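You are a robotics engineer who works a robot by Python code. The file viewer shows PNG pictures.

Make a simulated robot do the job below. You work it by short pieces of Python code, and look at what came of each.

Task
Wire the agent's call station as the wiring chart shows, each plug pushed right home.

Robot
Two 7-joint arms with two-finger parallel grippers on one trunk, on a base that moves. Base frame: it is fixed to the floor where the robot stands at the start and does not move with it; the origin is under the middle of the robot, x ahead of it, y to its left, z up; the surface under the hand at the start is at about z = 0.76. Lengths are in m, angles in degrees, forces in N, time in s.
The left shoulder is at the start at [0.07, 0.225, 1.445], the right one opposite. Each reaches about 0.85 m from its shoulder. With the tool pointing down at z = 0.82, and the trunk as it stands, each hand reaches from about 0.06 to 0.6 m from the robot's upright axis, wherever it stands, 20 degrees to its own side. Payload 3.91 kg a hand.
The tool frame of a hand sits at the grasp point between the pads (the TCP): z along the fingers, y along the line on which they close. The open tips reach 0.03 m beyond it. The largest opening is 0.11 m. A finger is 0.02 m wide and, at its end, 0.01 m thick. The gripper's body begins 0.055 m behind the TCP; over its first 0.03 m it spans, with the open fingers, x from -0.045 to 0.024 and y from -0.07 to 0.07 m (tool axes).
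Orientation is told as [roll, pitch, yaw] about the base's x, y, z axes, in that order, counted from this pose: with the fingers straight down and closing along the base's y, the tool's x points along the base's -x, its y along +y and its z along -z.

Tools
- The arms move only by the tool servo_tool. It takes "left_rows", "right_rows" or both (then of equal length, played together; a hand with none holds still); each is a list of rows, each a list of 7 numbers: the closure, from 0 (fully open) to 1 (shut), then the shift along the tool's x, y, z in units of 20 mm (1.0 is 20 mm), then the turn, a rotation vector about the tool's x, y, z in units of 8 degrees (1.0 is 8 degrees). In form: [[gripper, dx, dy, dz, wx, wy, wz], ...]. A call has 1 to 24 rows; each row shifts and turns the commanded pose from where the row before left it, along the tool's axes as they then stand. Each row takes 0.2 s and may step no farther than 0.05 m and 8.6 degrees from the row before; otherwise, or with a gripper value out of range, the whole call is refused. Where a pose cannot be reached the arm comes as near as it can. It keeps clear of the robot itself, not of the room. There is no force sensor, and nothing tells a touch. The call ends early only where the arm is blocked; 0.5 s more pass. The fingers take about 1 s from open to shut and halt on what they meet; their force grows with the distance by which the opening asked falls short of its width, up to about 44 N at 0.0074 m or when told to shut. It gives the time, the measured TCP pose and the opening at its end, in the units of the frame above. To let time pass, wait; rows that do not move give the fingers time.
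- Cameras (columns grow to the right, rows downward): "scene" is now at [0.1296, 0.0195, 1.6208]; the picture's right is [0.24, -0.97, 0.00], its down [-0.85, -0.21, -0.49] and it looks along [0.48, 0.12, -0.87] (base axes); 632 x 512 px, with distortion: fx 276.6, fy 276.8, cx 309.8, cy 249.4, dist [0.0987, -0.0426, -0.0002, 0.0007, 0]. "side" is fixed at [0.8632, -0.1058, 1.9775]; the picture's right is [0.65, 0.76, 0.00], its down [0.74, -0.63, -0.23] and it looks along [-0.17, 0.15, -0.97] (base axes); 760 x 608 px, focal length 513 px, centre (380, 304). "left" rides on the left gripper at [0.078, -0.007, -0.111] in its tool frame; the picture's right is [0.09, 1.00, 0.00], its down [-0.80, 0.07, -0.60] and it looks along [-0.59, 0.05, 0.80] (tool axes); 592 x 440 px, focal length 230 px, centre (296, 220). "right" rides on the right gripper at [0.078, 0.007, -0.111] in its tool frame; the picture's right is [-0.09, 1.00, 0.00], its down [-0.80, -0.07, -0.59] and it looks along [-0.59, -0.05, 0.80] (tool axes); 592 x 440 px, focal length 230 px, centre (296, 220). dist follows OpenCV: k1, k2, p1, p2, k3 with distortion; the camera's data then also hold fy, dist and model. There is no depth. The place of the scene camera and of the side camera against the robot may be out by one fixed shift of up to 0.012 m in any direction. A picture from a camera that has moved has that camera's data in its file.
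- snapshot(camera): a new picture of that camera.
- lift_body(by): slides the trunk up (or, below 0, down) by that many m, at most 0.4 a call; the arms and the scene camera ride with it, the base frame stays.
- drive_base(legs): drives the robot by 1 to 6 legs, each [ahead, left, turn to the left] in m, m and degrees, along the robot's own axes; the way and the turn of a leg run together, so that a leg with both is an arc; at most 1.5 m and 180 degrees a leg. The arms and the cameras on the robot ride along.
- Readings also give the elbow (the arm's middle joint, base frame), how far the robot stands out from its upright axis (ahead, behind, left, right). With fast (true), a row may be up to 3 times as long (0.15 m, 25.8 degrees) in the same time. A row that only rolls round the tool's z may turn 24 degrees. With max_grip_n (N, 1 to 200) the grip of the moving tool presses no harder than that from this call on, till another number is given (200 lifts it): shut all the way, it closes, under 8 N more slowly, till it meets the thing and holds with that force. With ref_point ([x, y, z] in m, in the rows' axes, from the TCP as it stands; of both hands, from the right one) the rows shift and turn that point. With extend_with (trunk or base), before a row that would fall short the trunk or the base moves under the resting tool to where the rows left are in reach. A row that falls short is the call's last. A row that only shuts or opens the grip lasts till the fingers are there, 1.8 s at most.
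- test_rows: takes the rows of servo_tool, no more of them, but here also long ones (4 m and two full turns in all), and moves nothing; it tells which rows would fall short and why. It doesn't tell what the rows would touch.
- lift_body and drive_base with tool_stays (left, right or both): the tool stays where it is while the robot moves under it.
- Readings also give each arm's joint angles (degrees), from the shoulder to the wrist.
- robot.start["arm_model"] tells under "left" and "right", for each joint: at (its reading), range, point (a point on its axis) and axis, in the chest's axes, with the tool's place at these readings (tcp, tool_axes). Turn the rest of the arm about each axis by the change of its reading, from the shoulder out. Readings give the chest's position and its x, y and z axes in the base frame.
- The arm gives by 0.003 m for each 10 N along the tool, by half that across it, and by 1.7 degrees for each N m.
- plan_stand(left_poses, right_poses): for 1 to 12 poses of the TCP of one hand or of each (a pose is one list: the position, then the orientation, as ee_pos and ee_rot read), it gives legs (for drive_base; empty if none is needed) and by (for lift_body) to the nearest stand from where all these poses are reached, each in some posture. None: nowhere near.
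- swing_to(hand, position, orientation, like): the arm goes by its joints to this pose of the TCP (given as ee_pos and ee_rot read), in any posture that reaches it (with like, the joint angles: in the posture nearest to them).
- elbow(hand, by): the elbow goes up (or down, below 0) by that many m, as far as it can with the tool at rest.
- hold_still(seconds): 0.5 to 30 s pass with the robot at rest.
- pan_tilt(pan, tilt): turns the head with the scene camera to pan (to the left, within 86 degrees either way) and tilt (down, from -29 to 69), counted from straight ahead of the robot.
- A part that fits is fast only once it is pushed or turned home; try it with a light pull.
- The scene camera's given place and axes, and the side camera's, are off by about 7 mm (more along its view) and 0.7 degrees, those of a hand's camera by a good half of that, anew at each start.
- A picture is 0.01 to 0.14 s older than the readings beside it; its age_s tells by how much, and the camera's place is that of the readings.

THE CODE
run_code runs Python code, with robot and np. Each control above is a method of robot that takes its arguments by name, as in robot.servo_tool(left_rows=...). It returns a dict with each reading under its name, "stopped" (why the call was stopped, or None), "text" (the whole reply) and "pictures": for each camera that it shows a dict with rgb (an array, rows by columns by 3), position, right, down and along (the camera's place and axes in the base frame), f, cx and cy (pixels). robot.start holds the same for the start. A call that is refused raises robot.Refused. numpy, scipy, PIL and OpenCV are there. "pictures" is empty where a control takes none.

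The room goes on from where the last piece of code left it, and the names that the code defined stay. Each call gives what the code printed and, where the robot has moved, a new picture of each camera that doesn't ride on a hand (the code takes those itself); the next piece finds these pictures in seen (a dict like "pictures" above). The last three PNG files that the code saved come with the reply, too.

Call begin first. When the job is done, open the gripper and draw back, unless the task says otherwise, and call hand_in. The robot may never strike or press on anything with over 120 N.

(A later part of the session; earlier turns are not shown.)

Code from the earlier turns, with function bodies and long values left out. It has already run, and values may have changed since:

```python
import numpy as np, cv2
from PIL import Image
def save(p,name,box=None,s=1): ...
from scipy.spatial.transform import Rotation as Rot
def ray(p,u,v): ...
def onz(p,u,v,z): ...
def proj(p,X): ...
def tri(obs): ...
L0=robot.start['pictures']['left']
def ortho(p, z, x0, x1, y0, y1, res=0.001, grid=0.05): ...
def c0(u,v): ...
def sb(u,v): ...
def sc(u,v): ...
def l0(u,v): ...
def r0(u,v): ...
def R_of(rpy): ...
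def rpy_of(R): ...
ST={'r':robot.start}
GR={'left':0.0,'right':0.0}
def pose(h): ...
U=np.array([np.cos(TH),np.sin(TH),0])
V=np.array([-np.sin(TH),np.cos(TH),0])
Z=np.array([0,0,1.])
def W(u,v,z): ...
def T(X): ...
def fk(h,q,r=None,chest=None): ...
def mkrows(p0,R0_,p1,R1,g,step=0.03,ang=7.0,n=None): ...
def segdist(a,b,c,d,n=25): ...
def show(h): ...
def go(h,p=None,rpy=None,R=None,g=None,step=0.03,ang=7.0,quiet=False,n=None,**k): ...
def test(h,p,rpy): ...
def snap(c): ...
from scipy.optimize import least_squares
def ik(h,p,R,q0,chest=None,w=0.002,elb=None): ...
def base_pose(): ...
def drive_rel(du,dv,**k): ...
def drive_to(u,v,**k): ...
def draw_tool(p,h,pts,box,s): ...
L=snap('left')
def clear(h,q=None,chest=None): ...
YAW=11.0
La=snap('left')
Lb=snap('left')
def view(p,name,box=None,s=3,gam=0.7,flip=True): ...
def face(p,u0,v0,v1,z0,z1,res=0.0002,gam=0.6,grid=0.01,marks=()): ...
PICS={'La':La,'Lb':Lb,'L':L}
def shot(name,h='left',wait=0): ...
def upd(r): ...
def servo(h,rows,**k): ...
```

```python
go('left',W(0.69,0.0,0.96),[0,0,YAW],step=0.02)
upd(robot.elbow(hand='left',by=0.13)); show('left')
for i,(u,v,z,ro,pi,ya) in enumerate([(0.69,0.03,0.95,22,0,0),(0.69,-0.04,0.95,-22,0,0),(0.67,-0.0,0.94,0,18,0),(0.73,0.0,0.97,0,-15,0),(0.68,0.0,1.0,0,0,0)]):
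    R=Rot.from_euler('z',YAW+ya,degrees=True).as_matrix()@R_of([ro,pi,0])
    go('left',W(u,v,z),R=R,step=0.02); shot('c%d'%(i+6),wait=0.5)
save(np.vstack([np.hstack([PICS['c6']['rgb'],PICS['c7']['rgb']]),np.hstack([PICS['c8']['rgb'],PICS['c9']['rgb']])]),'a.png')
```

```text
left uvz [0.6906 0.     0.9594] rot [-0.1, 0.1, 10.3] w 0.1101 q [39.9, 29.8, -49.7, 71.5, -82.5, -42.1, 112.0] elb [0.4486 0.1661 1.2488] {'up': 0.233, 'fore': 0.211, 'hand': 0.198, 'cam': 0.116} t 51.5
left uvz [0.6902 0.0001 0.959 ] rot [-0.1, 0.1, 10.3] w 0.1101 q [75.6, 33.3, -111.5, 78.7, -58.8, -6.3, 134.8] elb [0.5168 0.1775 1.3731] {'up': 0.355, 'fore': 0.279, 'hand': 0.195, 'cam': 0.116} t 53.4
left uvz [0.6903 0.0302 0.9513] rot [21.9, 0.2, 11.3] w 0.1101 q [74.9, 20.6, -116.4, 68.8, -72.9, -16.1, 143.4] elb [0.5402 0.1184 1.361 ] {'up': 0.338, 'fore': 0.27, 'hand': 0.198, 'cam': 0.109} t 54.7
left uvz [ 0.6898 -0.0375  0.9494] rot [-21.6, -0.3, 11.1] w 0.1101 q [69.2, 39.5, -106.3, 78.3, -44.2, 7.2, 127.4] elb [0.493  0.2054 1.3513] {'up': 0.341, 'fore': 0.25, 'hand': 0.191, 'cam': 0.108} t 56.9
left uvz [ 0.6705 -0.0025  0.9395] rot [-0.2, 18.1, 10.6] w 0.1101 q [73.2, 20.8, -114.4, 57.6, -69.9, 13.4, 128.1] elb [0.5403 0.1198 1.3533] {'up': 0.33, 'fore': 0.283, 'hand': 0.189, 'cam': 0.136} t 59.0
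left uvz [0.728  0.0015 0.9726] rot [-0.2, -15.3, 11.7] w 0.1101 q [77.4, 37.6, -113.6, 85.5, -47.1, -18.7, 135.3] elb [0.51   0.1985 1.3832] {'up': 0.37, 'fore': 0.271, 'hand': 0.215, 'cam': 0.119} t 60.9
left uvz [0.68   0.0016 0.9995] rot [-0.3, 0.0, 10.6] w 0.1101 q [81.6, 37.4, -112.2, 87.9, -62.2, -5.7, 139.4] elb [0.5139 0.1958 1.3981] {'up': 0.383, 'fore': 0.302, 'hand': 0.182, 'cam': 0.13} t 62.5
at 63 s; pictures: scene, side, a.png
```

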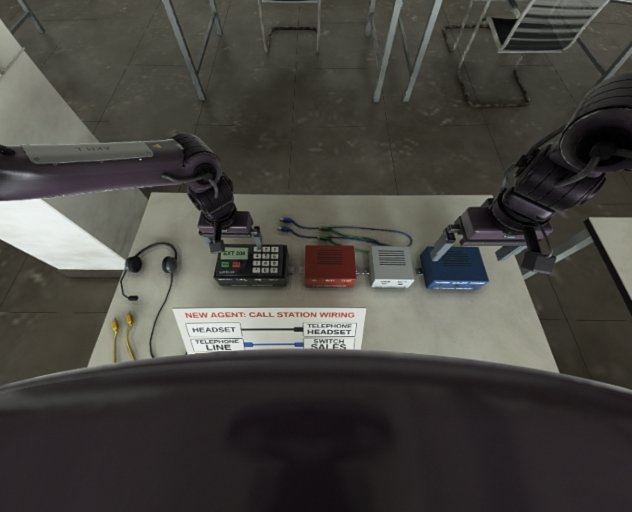

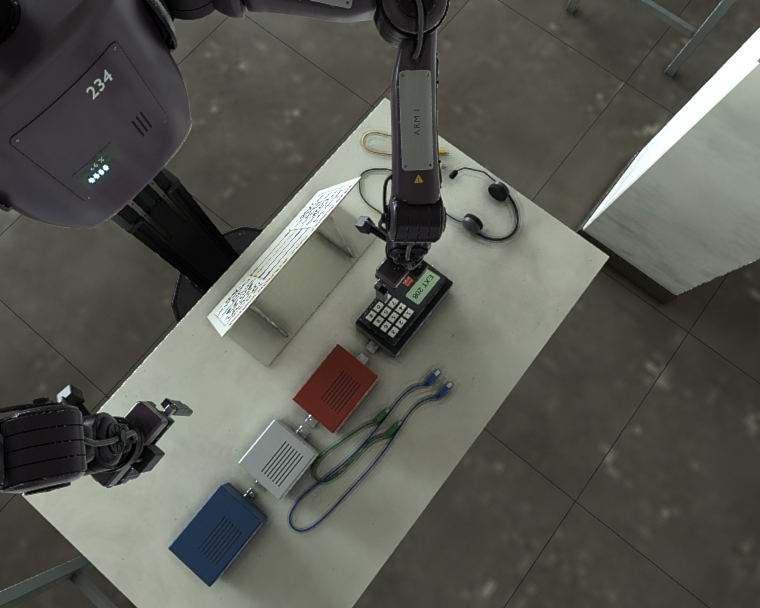

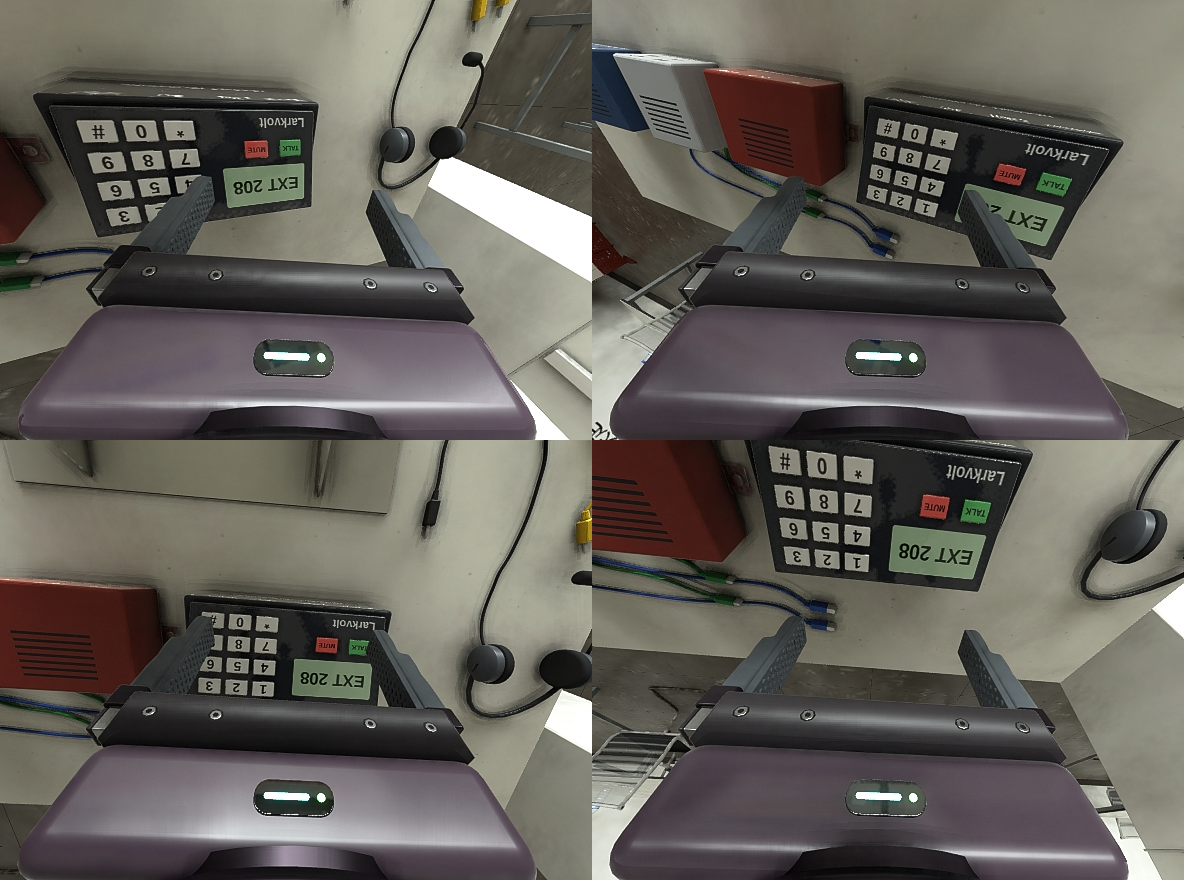

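```python
def gray(p):
    if 'g' not in p: p['g']=cv2.cvtColor(p['rgb'],cv2.COLOR_RGB2GRAY).astype(np.float32)
    return p['g']
def projN(p,P):
    Q=P-p['position']; c2=Q@p['along']
    return p['cx']+p['f']*(Q@p['right'])/c2, p['cy']+p['f']*(Q@p['down'])/c2
def patch(p,X,e1,e2,h1,h2,res):
    a=np.arange(-h1,h1+1)*res; b=np.arange(-h2,h2+1)*res
    P=X+a[None,:,None]*e1+b[:,None,None]*e2
    u,v=projN(p,P)
    return cv2.remap(gray(p),u.astype(np.float32),v.astype(np.float32),cv2.INTER_CUBIC),u,v
def match(tmpl,p,X,e1,e2,res,sr,blur=1.5):
    h2,h1=tmpl.shape[0]//2,tmpl.shape[1]//2
    im,u,v=patch(p,X,e1,e2,h1+sr,h2+sr,res)
    uu,vv=u[sr:-sr,sr:-sr],v[sr:-sr,sr:-sr]
    if uu.min()<2 or vv.min()<2 or uu.max()>589 or vv.max()>437: return None,0
    m=cv2.matchTemplate(cv2.GaussianBlur(im,(0,0),blur),cv2.GaussianBlur(tmpl,(0,0),blur),cv2.TM_CCOEFF_NORMED)
    _,s,_,(x,y)=cv2.minMaxLoc(m)
    if x in (0,2*sr) or y in (0,2*sr): return None,0
    dx=(m[y,x-1]-m[y,x+1])/(2*(m[y,x-1]-2*m[y,x]+m[y,x+1])); dy=(m[y-1,x]-m[y+1,x])/(2*(m[y-1,x]-2*m[y,x]+m[y+1,x]))
    Y=X+(x+dx-sr)*res*e1+(y+dy-sr)*res*e2
    return proj(p,Y),s
def corr(p,x):
    # x: camera-frame shift (3), rotation vector (3), pixel offset / focal scale
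    q=dict(p); A=np.array([p['right'],p['down'],p['along']]).T
    Uu,_,Vt=np.linalg.svd(A); A=Uu@Vt
    q['position']=p['position']+A@x[:3]; B=A@Rot.from_rotvec(x[3:6]).as_matrix()
    q['right'],q['down'],q['along']=B.T
    if len(x)>6: q['f']=p['f']*(1+x[6])
    return q
c9,c2=PICS['c9'],PICS['c2']
pp=[tri([(c9,194,24),(c2,201,116)])[0],tri([(c9,264,121),(c2,264,198)])[0],tri([(c9,384,72),(c2,376,153)])[0]]
print([T(a) for a in pp])
nrm=np.cross(pp[1]-pp[0],pp[2]-pp[0]); nrm/=np.linalg.norm(nrm); nrm*=np.sign(nrm[2]); print(T(nrm))
def onplane(p,u,v,X0,n):
    o,d=ray(p,u,v); return o+d*((X0-o)@n)/(d@n)
FE=[]
e1=V-nrm*(V@nrm); e1/=np.linalg.norm(e1); e2=np.cross(nrm,e1)
for uv in [(194,24),(230,27),(266,30),(197,56),(231,60),(265,63),(201,87),(233,90),(265,93),(204,115),(234,118),(264,121),(343,68),(384,72),(323,112),(365,115),(363,35),(395,38)]:
    FE.append(dict(ref='c9',uv=uv,X=onplane(c9,*uv,pp[0],nrm),e1=e1,e2=e2,h=(36,26),res=0.00025,grp=['c%d'%i for i in range(11)]+['La','L']))
fg=['Lb','s0','s1','s2','s3','s4','s5','c0']
for ref,v,z,h in [('s0',0.065,0.794,(24,24)),('Lb',0.016,0.794,(40,32)),('s1',-0.033,0.794,(40,32)),('s2',-0.082,0.794,(24,24)),('Lb',0.045,0.768,(40,24)),('Lb',0.02,0.768,(40,24)),('Lb',-0.01,0.768,(40,24)),('s1',-0.035,0.768,(40,24)),('s2',-0.06,0.768,(40,24)),('s2',-0.082,0.812,(40,20)),('s2',-0.033,0.812,(40,20)),
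                  ('s4',-0.208,0.793,(24,24)),('s4',-0.259,0.793,(24,24)),('s4',-0.222,0.767,(40,24)),('s4',-0.255,0.767,(40,24)),('s4',-0.282,0.767,(40,24))]:
    X=W(0.65,v,z); FE.append(dict(ref=ref,uv=proj(PICS[ref],X),X=X,e1=V,e2=Z,h=h,res=0.00025,grp=fg))
def gather(FE,x,sr,thr=0.85):
    obs=[]; CP={k:corr(p,x) for k,p in PICS.items()}
    for j,f in enumerate(FE):
        rp=CP[f['ref']]; n=np.cross(f['e1'],f['e2']); X=onplane(rp,*f['uv'],f['X'],n)
        t,_,_=patch(rp,X,f['e1'],f['e2'],*f['h'],f['res'])
        for k in f['grp']:
            if k==f['ref']: obs.append((j,k,np.array(f['uv'],float))); continue
            uv,s=match(t,CP[k],X,f['e1'],f['e2'],f['res'],sr)
            if s>thr: obs.append((j,k,uv))
    return obs
def ba(FE,obs,x0,sp=0.0003,sr_=0.001,spx=0.2,useF=False):
    ks=sorted({k for _,k,_ in obs}); ki={k:i for i,k in enumerate(ks)}; nF=len(FE)
    J=np.array([o[0] for o in obs]); K=np.array([ki[o[1]] for o in obs]); UV=np.array([o[2] for o in obs])
    A=np.array([np.array([corr(PICS[k],np.zeros(6))[a] for a in ('right','down','along')]).T for k in ks]); Pn=np.array([PICS[k]['position'] for k in ks])
    X0=np.array([f['X'] for f in FE]); f0=PICS[ks[0]]['f']; lev=np.array([0,0,0.135])
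    def res(z):
        x=z[:7]; X=z[7:7+3*nF].reshape(-1,3); E=z[7+3*nF:].reshape(-1,6)
        Re=Rot.from_rotvec(E[:,3:]).as_matrix()
        pos=Pn+np.einsum('kij,kj->ki',A,x[:3]+E[:,:3]+lev-Re@lev); B=A@Re@Rot.from_rotvec(x[3:6]).as_matrix()
        c=np.einsum('nji,nj->ni',B[K],X[J]-pos[K]); f=f0*(1+x[6])
        r=np.stack([296+f*c[:,0]/c[:,2],220+f*c[:,1]/c[:,2]],1)-UV
        return np.r_[r.ravel()/spx,(E[:,:3]/sp).ravel(),(E[:,3:]/sr_).ravel(),x[:3]/0.004,x[3:6]/0.01,x[6]/(0.01 if useF else 1e-5),((X-X0)/0.05).ravel()]
    z0=np.r_[x0,X0.ravel(),np.zeros(6*len(ks))]
    s=least_squares(res,z0,loss='soft_l1',x_scale=1e-3,max_nfev=40)
    r=res(s.x)[:2*len(obs)]*spx
    cov=np.linalg.inv(s.jac.T@s.jac)
    E=s.x[7+3*nF:].reshape(-1,6)
    print('n',len(obs),'rms',np.sqrt((r**2).mean()).round(3),'med',np.median(abs(r)).round(3),'x mm',s.x[:3]*1000,'deg',np.degrees(s.x[3:6]),'f',s.x[6],'sd',np.sqrt(np.diag(cov))[:7]*1000,'E sd',E.std(0)*1000)
    for f,X in zip(FE,s.x[7:7+3*nF].reshape(-1,3)): f['X']=X
    return s.x[:7],dict(zip(ks,E))
XL=np.zeros(7)
for sr in (24,12,8):
    obs=gather(FE,XL,sr); XL,EE=ba(FE,obs,XL)
for f in FE: print(T(f['X']),sum(1 for o in obs if FE[o[0]] is f))
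XLf,_=ba([dict(f) for f in FE],obs,XL,useF=True)
```

```text
[array([ 0.6968, -0.1209,  0.7385]), array([ 0.7244, -0.0294,  0.8745]), array([0.6857, 0.0631, 0.8526])]
[-0.8847 -0.2831  0.3703]
n 170 rms 0.116 med 0.033 x mm [ 2.7877 -2.7712 -2.9485] deg [ 0.0268 -0.1253 -0.0075] f -9.918750748885301e-09 sd [0.6767 0.7567 0.7907 1.6511 1.773  1.4948 0.01  ] E sd [0.4384 0.4679 0.3404 0.3326 0.4481 0.5992]
n 187 rms 0.059 med 0.035 x mm [ 2.6492 -3.1686 -3.4945] deg [ 0.0332 -0.1251  0.0009] f -2.1788064412955246e-09 sd [0.4503 0.6651 0.6796 1.5876 1.6489 1.4944 0.01  ] E sd [0.4376 0.4571 0.3336 0.2344 0.3052 0.4657]
n 162 rms 0.06 med 0.031 x mm [ 2.9376 -3.0119 -3.3779] deg [ 0.0404 -0.1611 -0.0071] f -1.7064588563913685e-08 sd [0.464  0.6678 0.6414 1.8036 1.6987 1.4958 0.01  ] E sd [0.3764 0.4555 0.2903 0.2004 0.3197 0.5103]
[ 0.6867 -0.1107  0.7599] 1
[ 0.6667 -0.0549  0.8424] 5
[ 0.6664 -0.0285  0.84  ] 8
[ 0.686  -0.0817  0.8485] 4
[ 0.6859 -0.0552  0.849 ] 5
[ 0.6854 -0.0286  0.8486] 9
[ 0.7067 -0.0818  0.8539] 5
[ 0.7064 -0.0552  0.8536] 6
[ 0.7066 -0.0284  0.8521] 7
[ 0.7276 -0.0821  0.8601] 4
[ 0.7281 -0.0558  0.8592] 6
[ 0.7283 -0.0288  0.8586] 7
[0.6828 0.0339 0.8479] 6
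[0.6823 0.0675 0.8475] 6
[0.7164 0.0236 0.8544] 6
[0.7156 0.062  0.8534] 7
[0.6619 0.0445 0.8411] 6
[0.6612 0.0688 0.8417] 6
[0.6451 0.0671 0.7956] 4
[0.6448 0.0186 0.7946] 4
[ 0.645  -0.0314  0.7948] 6
[ 0.6447 -0.0806  0.7954] 6
[0.6454 0.0477 0.7679] 2
[0.6451 0.0226 0.7682] 2
[ 0.6454 -0.0075  0.7678] 3
[ 0.6454 -0.0334  0.7685] 5
[ 0.6452 -0.0586  0.7686] 3
[ 0.6451 -0.0806  0.8129] 5
[ 0.6452 -0.0314  0.8128] 6
[ 0.6443 -0.2059  0.7952] 5
[ 0.6439 -0.2565  0.7957] 2
[ 0.6449 -0.2198  0.7684] 3
[ 0.6449 -0.2527  0.7685] 1
[ 0.6449 -0.2797  0.7686] 1
n 162 rms 0.06 med 0.032 x mm [ 2.896  -3.0314 -3.0248] deg [ 0.0249 -0.1448 -0.0092] f -0.0022837115146549162 sd [0.4647 0.6587 0.8465 1.8612 1.7331 1.494  3.6553] E sd [0.3748 0.4583 0.2854 0.1964 0.3037 0.5064]
at 63 s; pictures: none, as the robot has not moved
```

```python
Xs=np.array([f['X'] for f in FE[1:12]]); c=Xs.mean(0); nrm=np.linalg.svd(Xs-c)[2][2]; nrm*=np.sign(nrm[2]); print(T(nrm))
e1=V-nrm*(V@nrm); e1/=np.linalg.norm(e1); e2=np.cross(nrm,e1)
for f in FE[:18]:
    f['e1'],f['e2']=e1,e2; f['X']=onplane(corr(c9,XL),*f['uv'],c,nrm)
for sr in (14,8):
    obs=gather(FE,XL,sr); XL,EE=ba(FE,obs,XL,sp=0.0004,sr_=0.0008,spx=0.1)
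for f in FE: print(T(f['X']),sum(1 for o in obs if FE[o[0]] is f))
for k,e in EE.items(): print(k,e*1000)
# nominal mount in tool frame
Ms=[]
for k,p in PICS.items():
    if 'ee' in p:
        P,R=p['ee']; Ms.append(np.r_[R.T@(p['position']-P),R.T@p['right'],R.T@p['down'],R.T@p['along']])
Ms=np.array(Ms); print(Ms.mean(0),Ms.std(0))
```

```text
[-0.2664  0.0292  0.9634]
n 261 rms 0.038 med 0.02 x mm [ 2.8752 -2.7928 -3.3408] deg [ 0.1033 -0.0454  0.0638] f 6.502880693033212e-08 sd [0.4287 0.6246 0.7329 1.0179 1.3731 1.3199 0.01  ] E sd [0.518  0.4692 0.4606 0.1479 0.2749 0.8184]
n 225 rms 0.038 med 0.02 x mm [ 2.905  -2.8445 -3.4539] deg [ 0.0884 -0.049   0.0851] f 5.011034266256203e-08 sd [0.4377 0.6088 0.6708 1.1614 1.4295 1.3824 0.01  ] E sd [0.4896 0.4769 0.4434 0.1216 0.2702 0.7939]
[ 0.6676 -0.0806  0.8419] 10
[ 0.6668 -0.0542  0.8415] 10
[ 0.666  -0.0275  0.8413] 11
[ 0.6864 -0.0814  0.847 ] 7
[ 0.6865 -0.0549  0.8469] 9
[ 0.6859 -0.028   0.8465] 10
[ 0.7071 -0.0814  0.8526] 9
[ 0.7067 -0.0547  0.8524] 9
[ 0.7065 -0.0276  0.8521] 8
[ 0.7284 -0.082   0.8584] 7
[ 0.7285 -0.0553  0.8582] 9
[ 0.7285 -0.0281  0.8581] 9
[0.6834 0.0351 0.8457] 9
[0.6829 0.069  0.8457] 7
[0.7172 0.0246 0.8528] 10
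[0.7161 0.0631 0.8524] 9
[0.6625 0.0459 0.8383] 11
[0.662  0.0709 0.838 ] 11
[0.6449 0.0672 0.7962] 4
[0.6448 0.0187 0.7949] 4
[ 0.6447 -0.0313  0.7952] 7
[ 0.6446 -0.0804  0.7956] 6
[0.6453 0.0478 0.7683] 2
[0.645  0.0228 0.7685] 2
[ 0.6451 -0.0073  0.7683] 3
[ 0.6451 -0.0332  0.7689] 5
[ 0.6449 -0.0583  0.7689] 3
[ 0.6449 -0.0804  0.8131] 5
[ 0.645  -0.0313  0.8132] 6
[ 0.6443 -0.2056  0.7949] 5
[ 0.6441 -0.2562  0.7951] 2
[ 0.6448 -0.2195  0.7681] 3
[ 0.6448 -0.2524  0.7682] 2
[ 0.6449 -0.2794  0.768 ] 1
L [-0.4098  0.1202  0.1458 -0.1996 -0.3001 -0.0814]
La [-0.5355 -0.3566  0.0333  0.0882 -0.1177 -0.0875]
Lb [ 0.4645 -0.2636  0.1116  0.0129  0.0905  1.4812]
c0 [-0.4239  0.4024  0.4367  0.0454 -0.0509 -0.7855]
c1 [ 0.482   0.0748 -0.4866  0.1102  0.5328 -0.9484]
c10 [-0.1322  0.0992 -0.8313  0.1129 -0.3684  0.5132]
c2 [ 0.8662 -0.328   0.4078 -0.0491 -0.2538  1.7304]
c3 [ 0.1447  0.3298 -0.2748  0.0832 -0.4161  0.4288]
c4 [-0.1077  0.1396 -0.0742 -0.0797  0.5942 -1.1169]
c5 [ 0.2962  0.4904  0.5521 -0.1434  0.0852  0.3787]
c6 [-0.115  -0.7709 -0.6083  0.2478  0.0065 -0.0719]
c7 [-0.3353 -1.1771 -0.2193  0.1413  0.0504 -0.1812]
c8 [ 0.5147  0.3324  0.2251 -0.1158  0.1636  1.1628]
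c9 [ 1.2721 -0.0091  0.3077 -0.2182  0.2847 -0.1098]
s0 [-0.1395  0.5761 -0.3804  0.1061 -0.2544 -1.0928]
s1 [-0.6077 -0.1537  0.944  -0.1128  0.1682  0.1094]
s2 [-0.5893 -0.1974 -0.7643  0.0083 -0.1539  0.6444]
s3 [ 0.2258  0.9344  0.2148 -0.0726 -0.0962  0.2183]
s4 [ 0.2361 -0.1142 -0.0355  0.0938 -0.1378 -0.6668]
s5 [-0.1382 -0.5671 -0.0454 -0.0638  0.2702 -0.7509]
[ 0.0787 -0.0075 -0.1115  0.0876  0.9961 -0.0003 -0.8015  0.0703 -0.5939
 -0.5916  0.0523  0.8046] [0.0009 0.0008 0.0008 0.0017 0.0002 0.0011 0.0012 0.0014 0.0015 0.0015
 0.0015 0.0011]
at 63 s; pictures: none, as the robot has not moved
```

```python
MN=Ms.mean(0)
def shot(name,h='left',wait=0):
    if wait: upd(robot.hold_still(seconds=wait))
    p=snap(h); p['ee']=pose(h); p['w']=ST['r'][h+'_gripper_width']; p['hand']=h; PICS[name]=p; return corr(p,XL) if h=='left' else p
def CP(k): return corr(PICS[k],XL)
# camera in tool frame (corrected)
An=MN[3:].reshape(3,3).T; Uu,_,Vt=np.linalg.svd(An); An=Uu@Vt
TC=dict(position=MN[:3],right=An[:,0],down=An[:,1],along=An[:,2],f=PICS['c0']['f'],cx=296.,cy=220.)
TC=corr(TC,XL); print(TC)
go('left',W(0.66,0.19,1.0),[0,0,YAW],g=0.6,step=0.025)
go('left',W(0.60,0.19,0.90),[0,0,YAW],step=0.02); h0=shot('h0',wait=0.5)
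go('left',W(0.57,0.18,0.83),[0,0,YAW],step=0.02); h1=shot('h1',wait=0.5)
im=view(h1,None,(176,60,416,290),5,flip=False).copy()
w=ST['r']['left_gripper_width']
for sx in (-1,1):
    for sy in (-1,1):
        for zz in (0.03,0.0):
            uv=(proj(TC,[sx*0.01,sy*w/2,zz])-[176,60]+0.5)*5; cv2.circle(im,(int(uv[0]),int(uv[1])),3,(255,0,0),-1)
save(im,'a.png'); save(h0,'b.png',s=2)
```

```text
{'position': array([ 0.0833, -0.005 , -0.1126]), 'right': array([ 0.0859,  0.9963, -0.0005]), 'down': array([-0.8025,  0.0689, -0.5926]), 'along': array([-0.5904,  0.0513,  0.8055]), 'f': np.float64(230.30001154041196), 'cx': 296.0, 'cy': 220.0}
left uvz [0.6632 0.1874 0.9995] rot [0.4, 0.3, 11.1] w 0.0438 q [84.1, 58.8, -117.1, 84.7, -58.0, -0.5, 116.1] elb [0.4361 0.2758 1.4182] {'up': 0.425, 'fore': 0.303, 'hand': 0.187, 'cam': 0.148} t 65.1
left uvz [0.6002 0.193  0.9026] rot [-0.1, 0.0, 11.3] w 0.0438 q [70.3, 58.7, -120.3, 82.8, -41.8, -4.7, 114.5] elb [0.4218 0.2732 1.3813] {'up': 0.399, 'fore': 0.201, 'hand': 0.141, 'cam': 0.093} t 66.8
left uvz [0.5691 0.1794 0.8313] rot [-0.1, 0.0, 10.7] w 0.0438 q [61.5, 52.3, -123.2, 76.4, -32.0, -5.5, 115.8] elb [0.4343 0.2534 1.3392] {'up': 0.354, 'fore': 0.132, 'hand': 0.111, 'cam': 0.111} t 68.5
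at 69 s; pictures: scene, side, a.png, b.png
```

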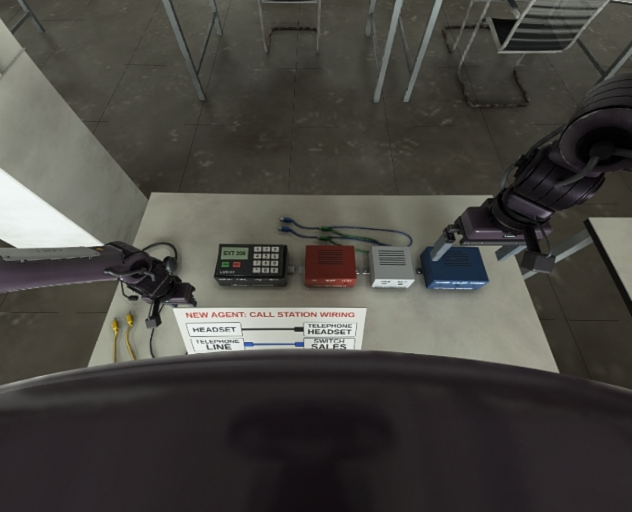

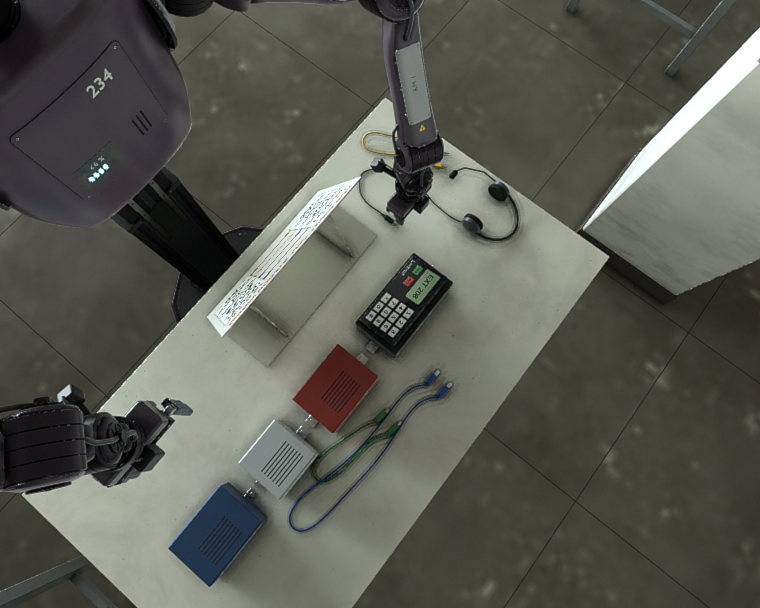

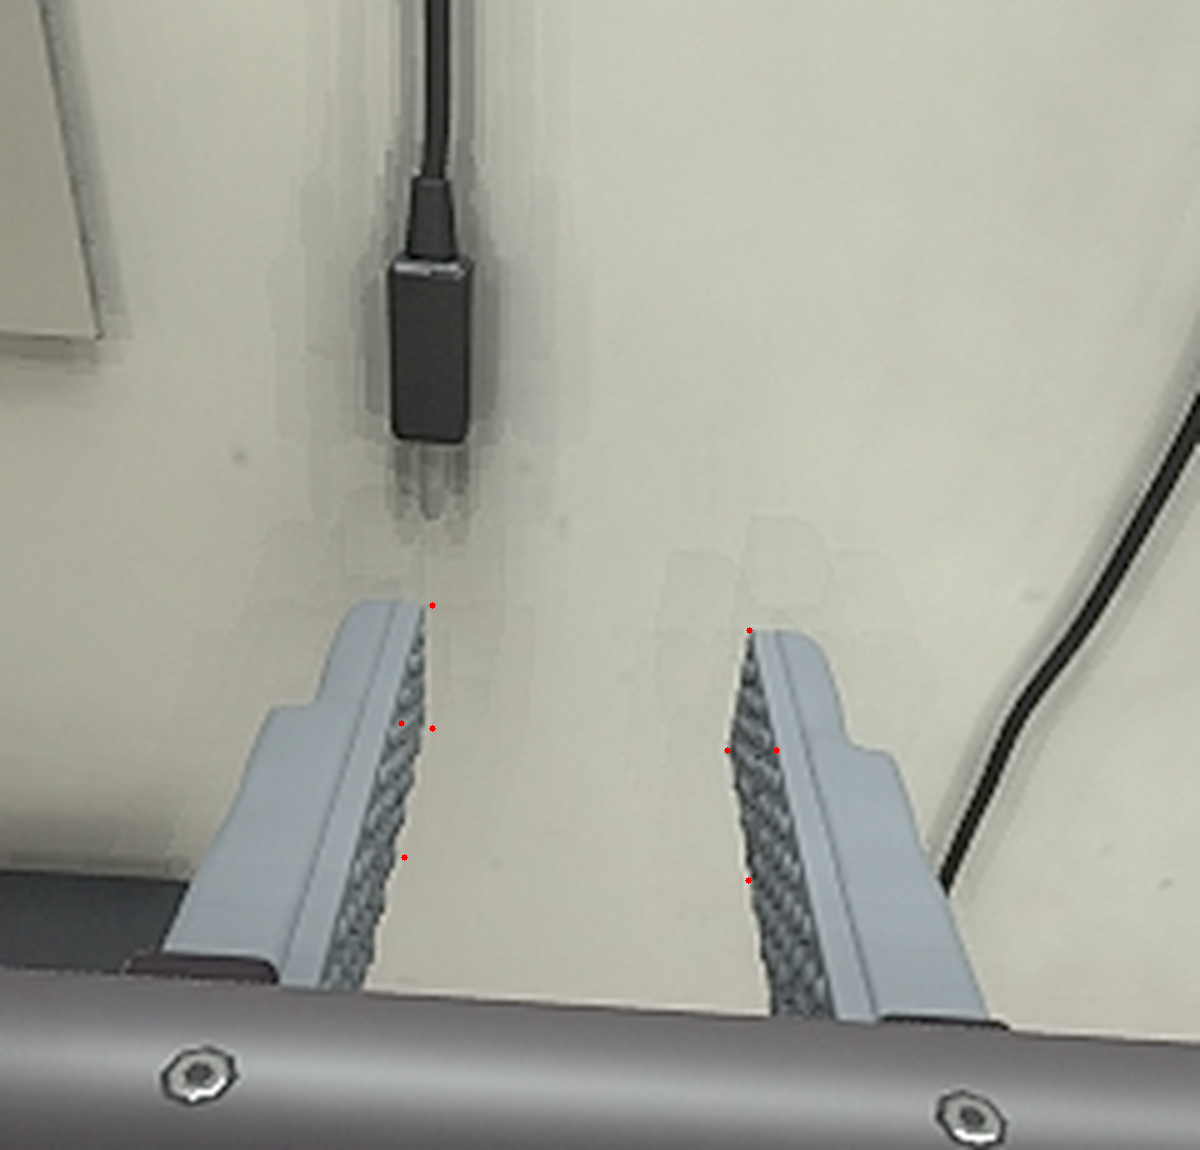

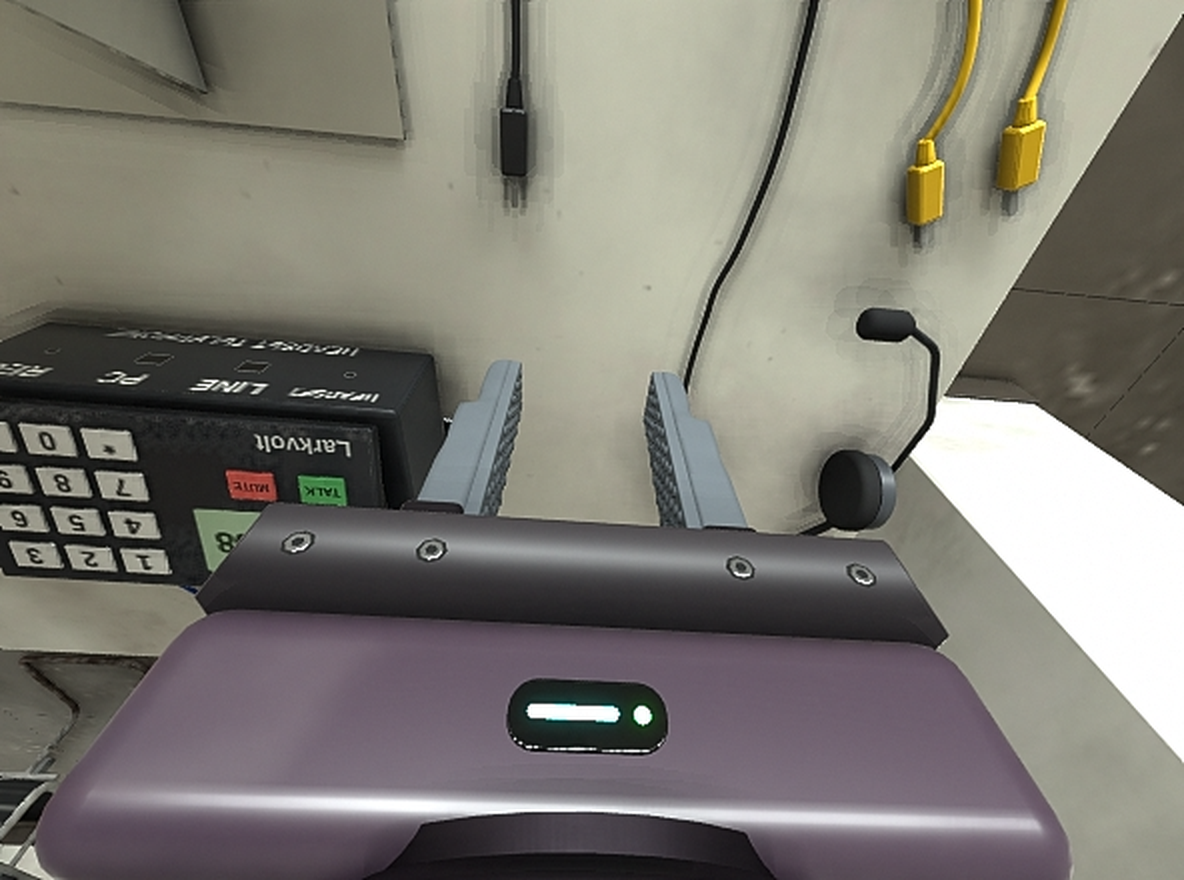

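```python
def top(p,z,uc,vc,hu=0.03,hv=0.02,res=0.0001,gam=0.7,grid=0.005,marks=()):
    us=np.arange(uc+hu,uc-hu+1e-9,-res); vs=np.arange(vc+hv,vc-hv+1e-9,-res)
    Us,Vs=np.meshgrid(us,vs,indexing='ij')
    u,v=projN(p,Us[...,None]*U+Vs[...,None]*V+z*Z)
    im=cv2.remap(p['rgb'],u.astype(np.float32),v.astype(np.float32),cv2.INTER_CUBIC)
    im=np.ascontiguousarray(np.clip((im/255.)**gam*255,0,255).astype(np.uint8))
    for g in np.arange(np.ceil((uc-hu)/grid)*grid,uc+hu,grid):
        r=int(round((uc+hu-g)/res)); cv2.line(im,(0,r),(12,r),(0,255,255),1); cv2.putText(im,'%.0f'%(g*1000),(14,r+4),0,0.35,(255,0,255),1)
    for g in np.arange(np.ceil((vc-hv)/grid)*grid,vc+hv,grid):
        c=int(round((vc+hv-g)/res)); cv2.line(im,(c,0),(c,12),(0,255,255),1); cv2.putText(im,'%.0f'%(g*1000),(c-10,24),0,0.35,(255,0,255),1)
    for mu,mv in marks: cv2.drawMarker(im,(int(round((vc+hv-mv)/res)),int(round((uc+hu-mu)/res))),(0,255,0),cv2.MARKER_CROSS,9,1)
    return im
def multi(ref,uv,z,keys,h=(20,20),res=0.0003,sr=14,thr=0.7):
    rp=CP(ref); X=onz(rp,*uv,z); t,_,_=patch(rp,X,U,V,*h,res); ob=[(rp,*uv)]
    for k in keys:
        q,s=match(t,CP(k),X,U,V,res,sr,blur=2.5)
        if s>thr: ob.append((CP(k),*q))
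    X,e=tri(ob); print(len(ob),T(X),np.abs(e).max()); return X
ks=['h0','Lb','s0','s1','La','c0','c1','c2','c3','c8']
multi('h1',(176+239/5-.4,60+456/5-.4),0.761,ks)
multi('h1',(176+1165/5-.4,60+884/5-.4),0.761,ks)
multi('s2',tuple(proj(CP('s2'),onz(CP('Lb'),72,171.5,0.761))),0.761,['Lb','s1','s3','s4','s5','c0','c1','La'])
X=onz(h1,176+430/5-.4,60+356/5-.4,0.772); print(T(X)); u0,v0,_=T(X)
save(np.hstack([top(CP(k),0.772,u0,v0) for k in ['h1','h0','s0','Lb']]),'a.png')
```

```text
10 [0.5556 0.1215 0.7591] 1.9
8 [0.632  0.3058 0.7589] 1.7
3 [ 0.6184 -0.1603  0.76  ] 2.4
[0.5344 0.1535 0.772 ]
at 69 s; pictures: a.png
```

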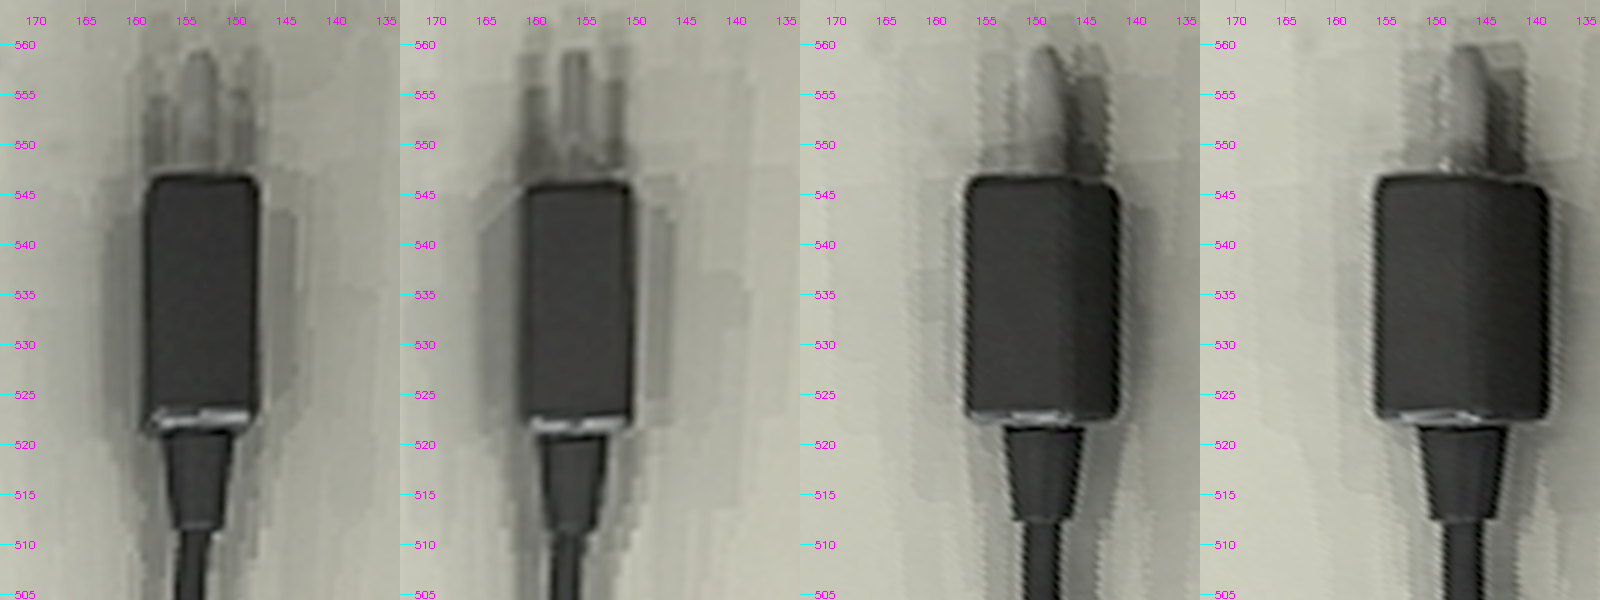

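```python
print(T(onz(h0,202,70,0.764)),T(onz(h1,176+99/5,60+337/5,0.764)))
Lc=corr(L0,XL); print(T(tri([(Lc,244.3,187.8),sc(562,199)])[0]))
go('left',W(0.545,0.165,0.815),[0,0,YAW],g=0.72,step=0.012)
h2=shot('h2',wait=0.5)
S=snap('side');C=snap('scene')
save(np.hstack([view(S,None,(320,110,470,260),5,flip=False),view(C,None,(100,220,250,370),5,flip=False)]),'a.png')
```

```text
[0.5378 0.1054 0.764 ] [0.5382 0.1032 0.764 ]
[0.4931 0.0963 1.0216]
left uvz [0.543  0.1639 0.815 ] rot [-0.1, -0.4, 10.7] w 0.0309 q [58.0, 52.0, -123.0, 78.3, -28.8, -9.1, 116.5] elb [0.4293 0.2567 1.3309] {'up': 0.345, 'fore': 0.103, 'hand': 0.086, 'cam': 0.121} t 70.0
at 70 s; pictures: scene, side, a.png
```

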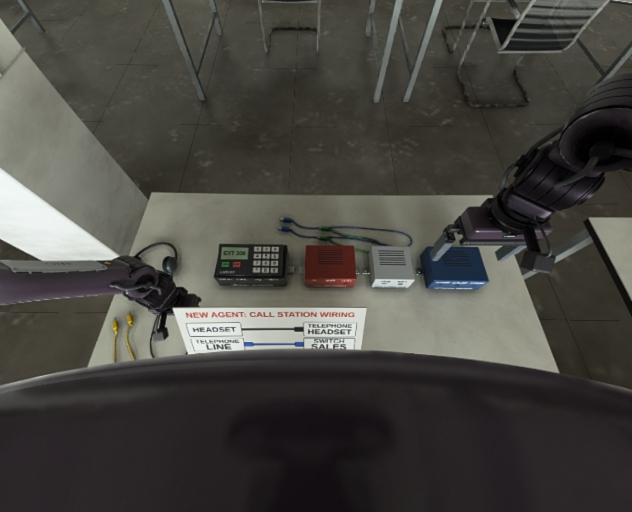

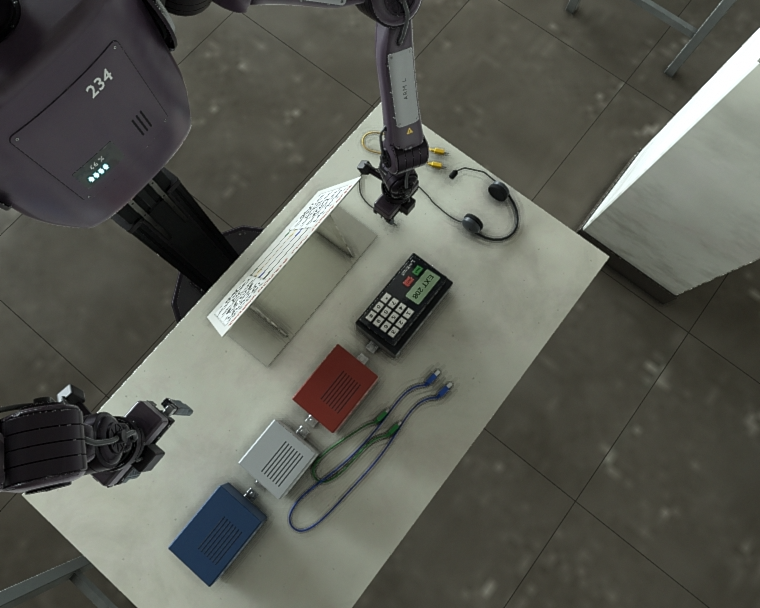

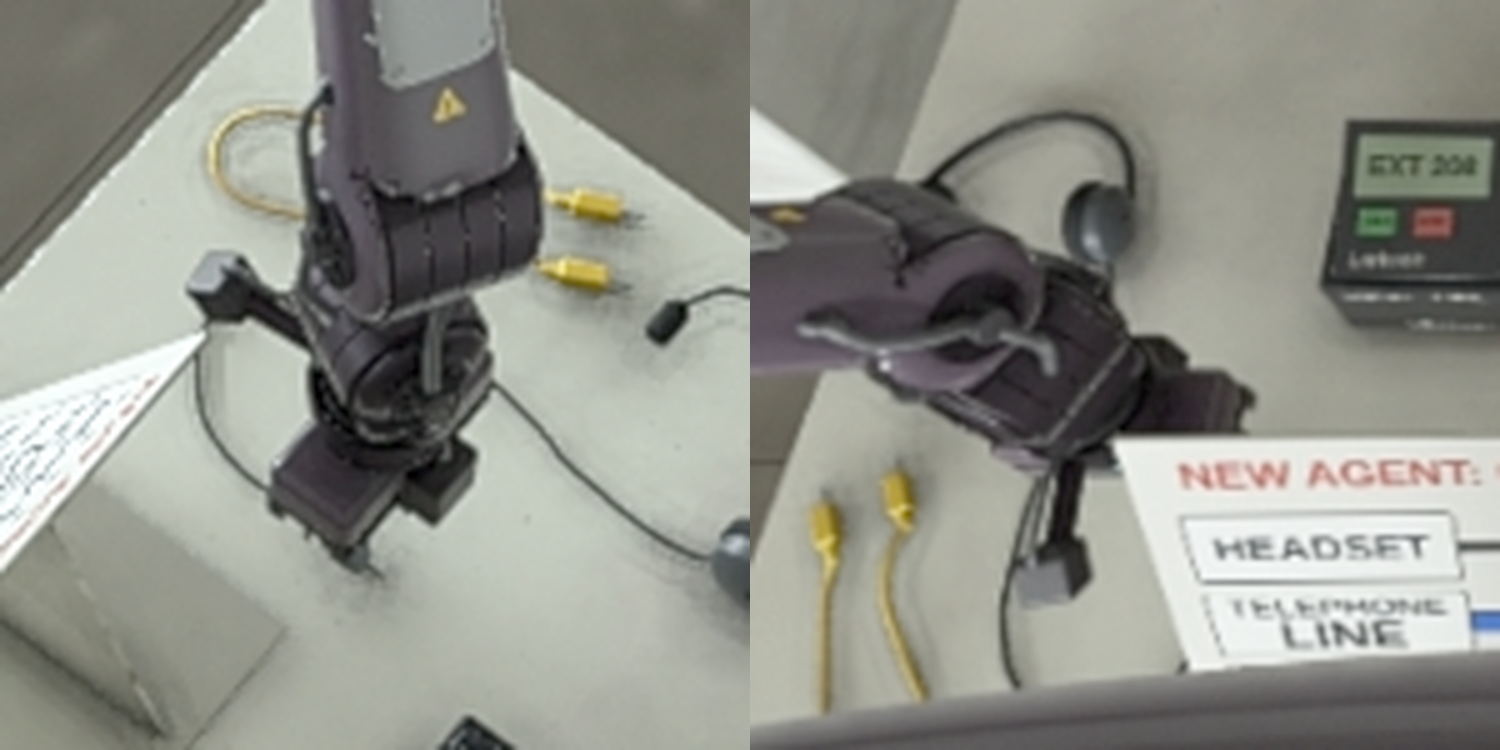

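```python
def rel(h,du=0,dv=0,dz=0,n=1,g=None,rot=None,quiet=True,pad=0,**k):
    # shift in table axes, turned into the tool's axes as they stand
    p,R=pose(h)
    if g is not None: GR[h]=g
    d=R.T@W(du,dv,dz)/n/0.02
    w=np.zeros(3) if rot is None else R.T@W(*rot)/n/8
    rows=[]; 
    dR=Rot.from_rotvec(np.radians(w*8)).as_matrix()
    for i in range(n):
        rows.append([float(GR[h])]+list(map(float,d))+list(map(float,w))); d=dR.T@d
    rows+=[[float(GR[h]),0,0,0,0,0,0]]*pad
    r=servo(h,rows,**k)
    if not quiet: show(h)
    return r
go('left',W(0.532,0.1535,0.812),[0,0,YAW],step=0.008)
ref=shot('h3',wait=0.5)
Xp=onz(ref,*proj(ref,W(0.535,0.1534,0.765)),0.765)
def meas():
    p=snap('left'); q=dict(ref); q['rgb']=p['rgb']; q.pop('g',None)
    t,_,_=patch(ref,W(0.52,0.1534,0.765),U,V,50,30,0.0002)
    uv,s=match(t,q,W(0.52,0.1534,0.765),U,V,0.0002,25)
    return -(T(onz(ref,*uv,0.765))-[0.52,0.1534,0.765])[:2]*1000, T(pose('left')[0])*1000
print(meas())
for d in [(0,0,0),(0,0,0),(0,0.0003,0),(0,0.0003,0),(0,0.0003,0),(0,-0.0003,0),(0,-0.0003,0),(0,-0.0003,0),(0.0005,0,0),(0.0005,0,0),(-0.0005,0,0),(-0.0005,0,0)]:
    rel('left',*d,pad=1); print(d,meas(),ST['r']['time_s'])
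save(ref,'a.png',(176,60,416,290),5)
```

```text
left uvz [0.5317 0.1546 0.814 ] rot [0.3, 0.1, 11.2] w 0.0309 q [57.2, 52.1, -122.6, 80.0, -29.2, -11.1, 117.9] elb [0.4238 0.2494 1.327 ] {'up': 0.344, 'fore': 0.094, 'hand': 0.076, 'cam': 0.12} t 71.3
(array([-0.0055,  0.0017]), array([531.7615, 155.0845, 813.8   ]))
(0, 0, 0) (array([ 0.3092, -0.3232]), array([533.4902, 154.5447, 812.6   ])) 72.3
(0, 0, 0) (array([ 0.3049, -0.2653]), array([533.5093, 154.6428, 812.6   ])) 72.8
(0, 0.0003, 0) (array([ 0.3189, -0.2029]), array([533.5093, 154.6428, 812.6   ])) 73.3
(0, 0.0003, 0) (array([0.0265, 0.8208]), array([532.9721, 156.0716, 812.2   ])) 73.8
(0, 0.0003, 0) (array([-0.0569,  0.7752]), array([532.9721, 156.0716, 812.2   ])) 74.3
(0, -0.0003, 0) (array([-1.111 ,  0.8881]), array([532.5249, 155.3436, 812.8   ])) 74.8
(0, -0.0003, 0) (array([-1.0297,  0.8819]), array([532.5249, 155.3436, 812.7   ])) 75.3
(0, -0.0003, 0) (array([-1.0175,  0.7905]), array([532.6231, 155.3245, 812.7   ])) 75.8
(0.0005, 0, 0) (array([-0.3244,  0.7154]), array([533.4029, 156.1916, 811.6   ])) 76.4
(0.0005, 0, 0) (array([-0.4611,  0.6492]), array([533.0893, 156.1507, 811.9   ])) 77.1
(-0.0005, 0, 0) (array([-0.6775,  0.7191]), array([533.1084, 156.2489, 811.4   ])) 77.5
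(-0.0005, 0, 0) (array([-0.7417,  0.6628]), array([533.0893, 156.1507, 811.3   ])) 78.0
at 78 s; pictures: scene, side, a.png
```

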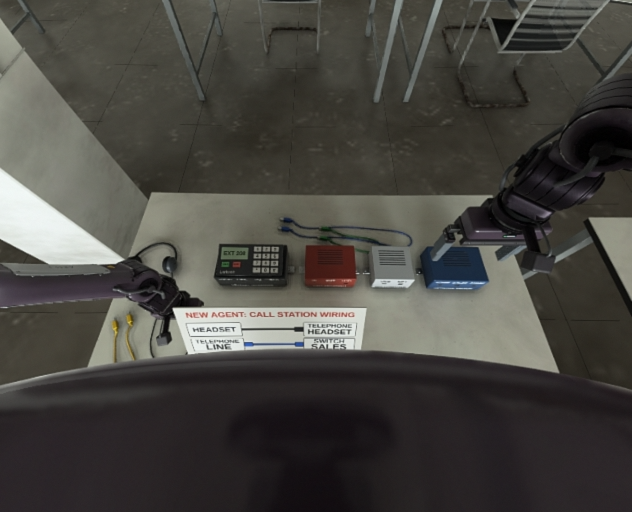

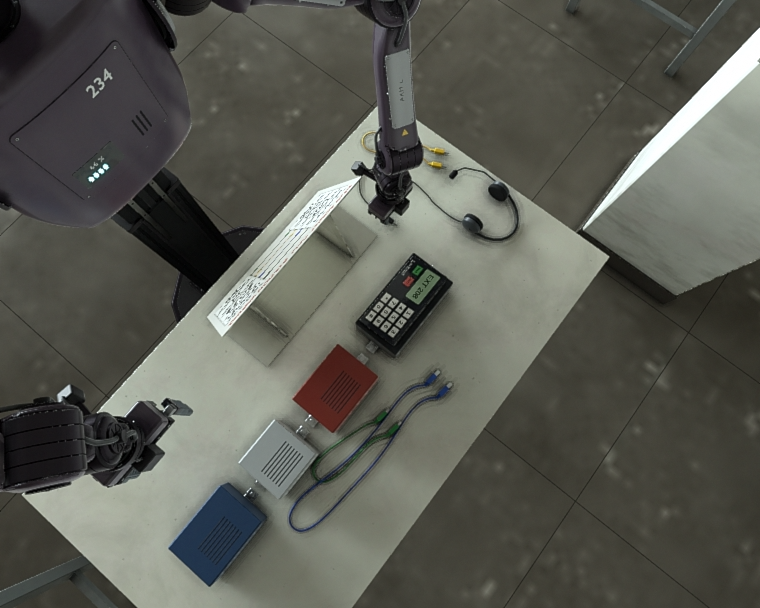

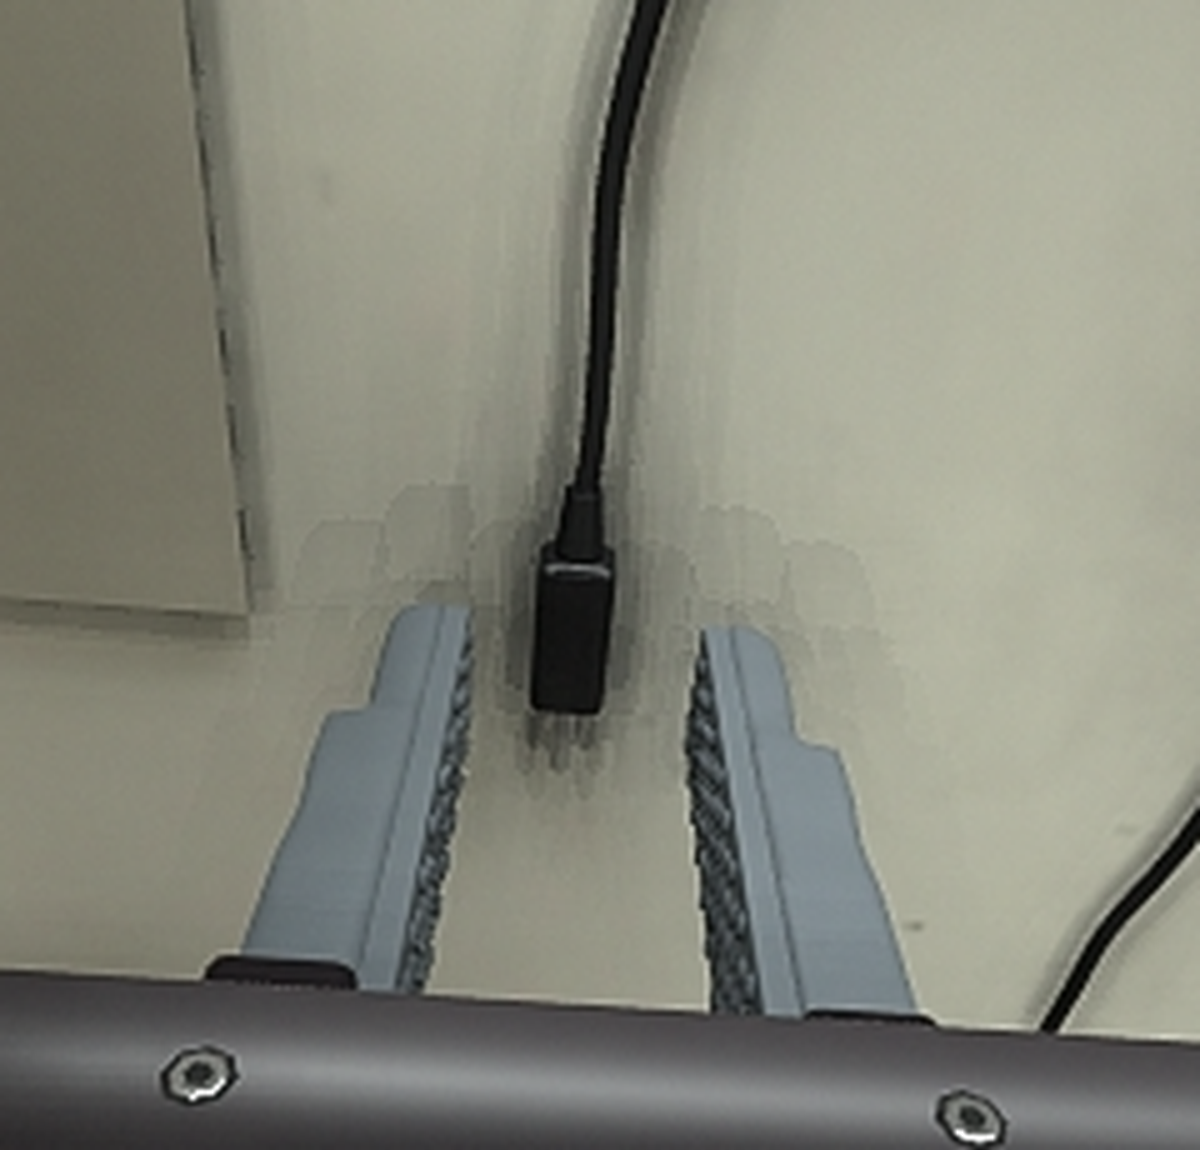

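```python
go('left',W(0.532,0.1535,0.80),[0,0,YAW],step=0.006)
go('left',W(0.532,0.1535,0.7925),[0,0,YAW],step=0.004)
h4=shot('h4',wait=0.5); show('left')
def cam2tool(p):
    # tool pose from corrected picture pose
    B=np.array([p['right'],p['down'],p['along']]).T; A=np.array([TC['right'],TC['down'],TC['along']]).T
    R=B@A.T; return p['position']-R@TC['position'],R
P,R=cam2tool(h4); print(T(P),rpy_of(R))
def toolview(p,z,x0=0.03,x1=-0.05,hy=0.025,res=0.0001,gam=0.6,marks=(),grid=0.005):
    # plane z (tool frame); up = -x (forward), left = +y
    xs=np.arange(x1,x0,res); ys=np.arange(hy,-hy,-res)
    Xs,Ys=np.meshgrid(xs,ys,indexing='ij')
    u,v=projN(TC,np.stack([Xs,Ys,np.full_like(Xs,z)],-1))
    im=cv2.remap(p['rgb'],u.astype(np.float32),v.astype(np.float32),cv2.INTER_CUBIC)
    im=np.ascontiguousarray(np.clip((im/255.)**gam*255,0,255).astype(np.uint8))
    for g in np.arange(np.ceil(x1/grid)*grid,x0,grid):
        r=int(round((g-x1)/res)); cv2.line(im,(0,r),(12,r),(0,255,255),1); cv2.putText(im,'%.0f'%(g*1000),(14,r+4),0,0.35,(255,0,255),1)
    for g in np.arange(np.ceil(-hy/grid)*grid,hy,grid):
        c=int(round((hy-g)/res)); cv2.line(im,(c,0),(c,12),(0,255,255),1); cv2.putText(im,'%.0f'%(g*1000),(c-10,24),0,0.35,(255,0,255),1)
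    for mx,my in marks: cv2.drawMarker(im,(int(round((hy-my)/res)),int(round((mx-x1)/res))),(0,255,0),cv2.MARKER_CROSS,9,1)
    return im
save(np.hstack([toolview(h4,0.0225),toolview(h4,0.0275),toolview(h4,0.03)]),'a.png')
```

```text
left uvz [0.5307 0.1523 0.8011] rot [-0.3, 0.1, 11.3] w 0.0309 q [55.2, 50.4, -122.2, 77.2, -27.8, -9.8, 117.5] elb [0.4287 0.251  1.3203] {'up': 0.333, 'fore': 0.086, 'hand': 0.074, 'cam': 0.13} t 78.9
left uvz [0.5322 0.1559 0.7929] rot [0.2, -0.2, 10.8] w 0.0309 q [54.0, 49.1, -122.1, 75.1, -26.8, -9.9, 116.9] elb [0.4293 0.2429 1.3116] {'up': 0.325, 'fore': 0.082, 'hand': 0.074, 'cam': 0.138} t 80.3
left uvz [0.5323 0.1559 0.7929] rot [0.2, -0.2, 10.8] w 0.0309 q [54.0, 49.1, -122.1, 75.1, -26.8, -9.9, 116.9] elb [0.4293 0.2429 1.3116] {'up': 0.325, 'fore': 0.082, 'hand': 0.074, 'cam': 0.138} t 80.8
[0.5324 0.1551 0.792 ] [ 0.2407 -0.2152 10.7636]
at 81 s; pictures: scene, side, a.png
```

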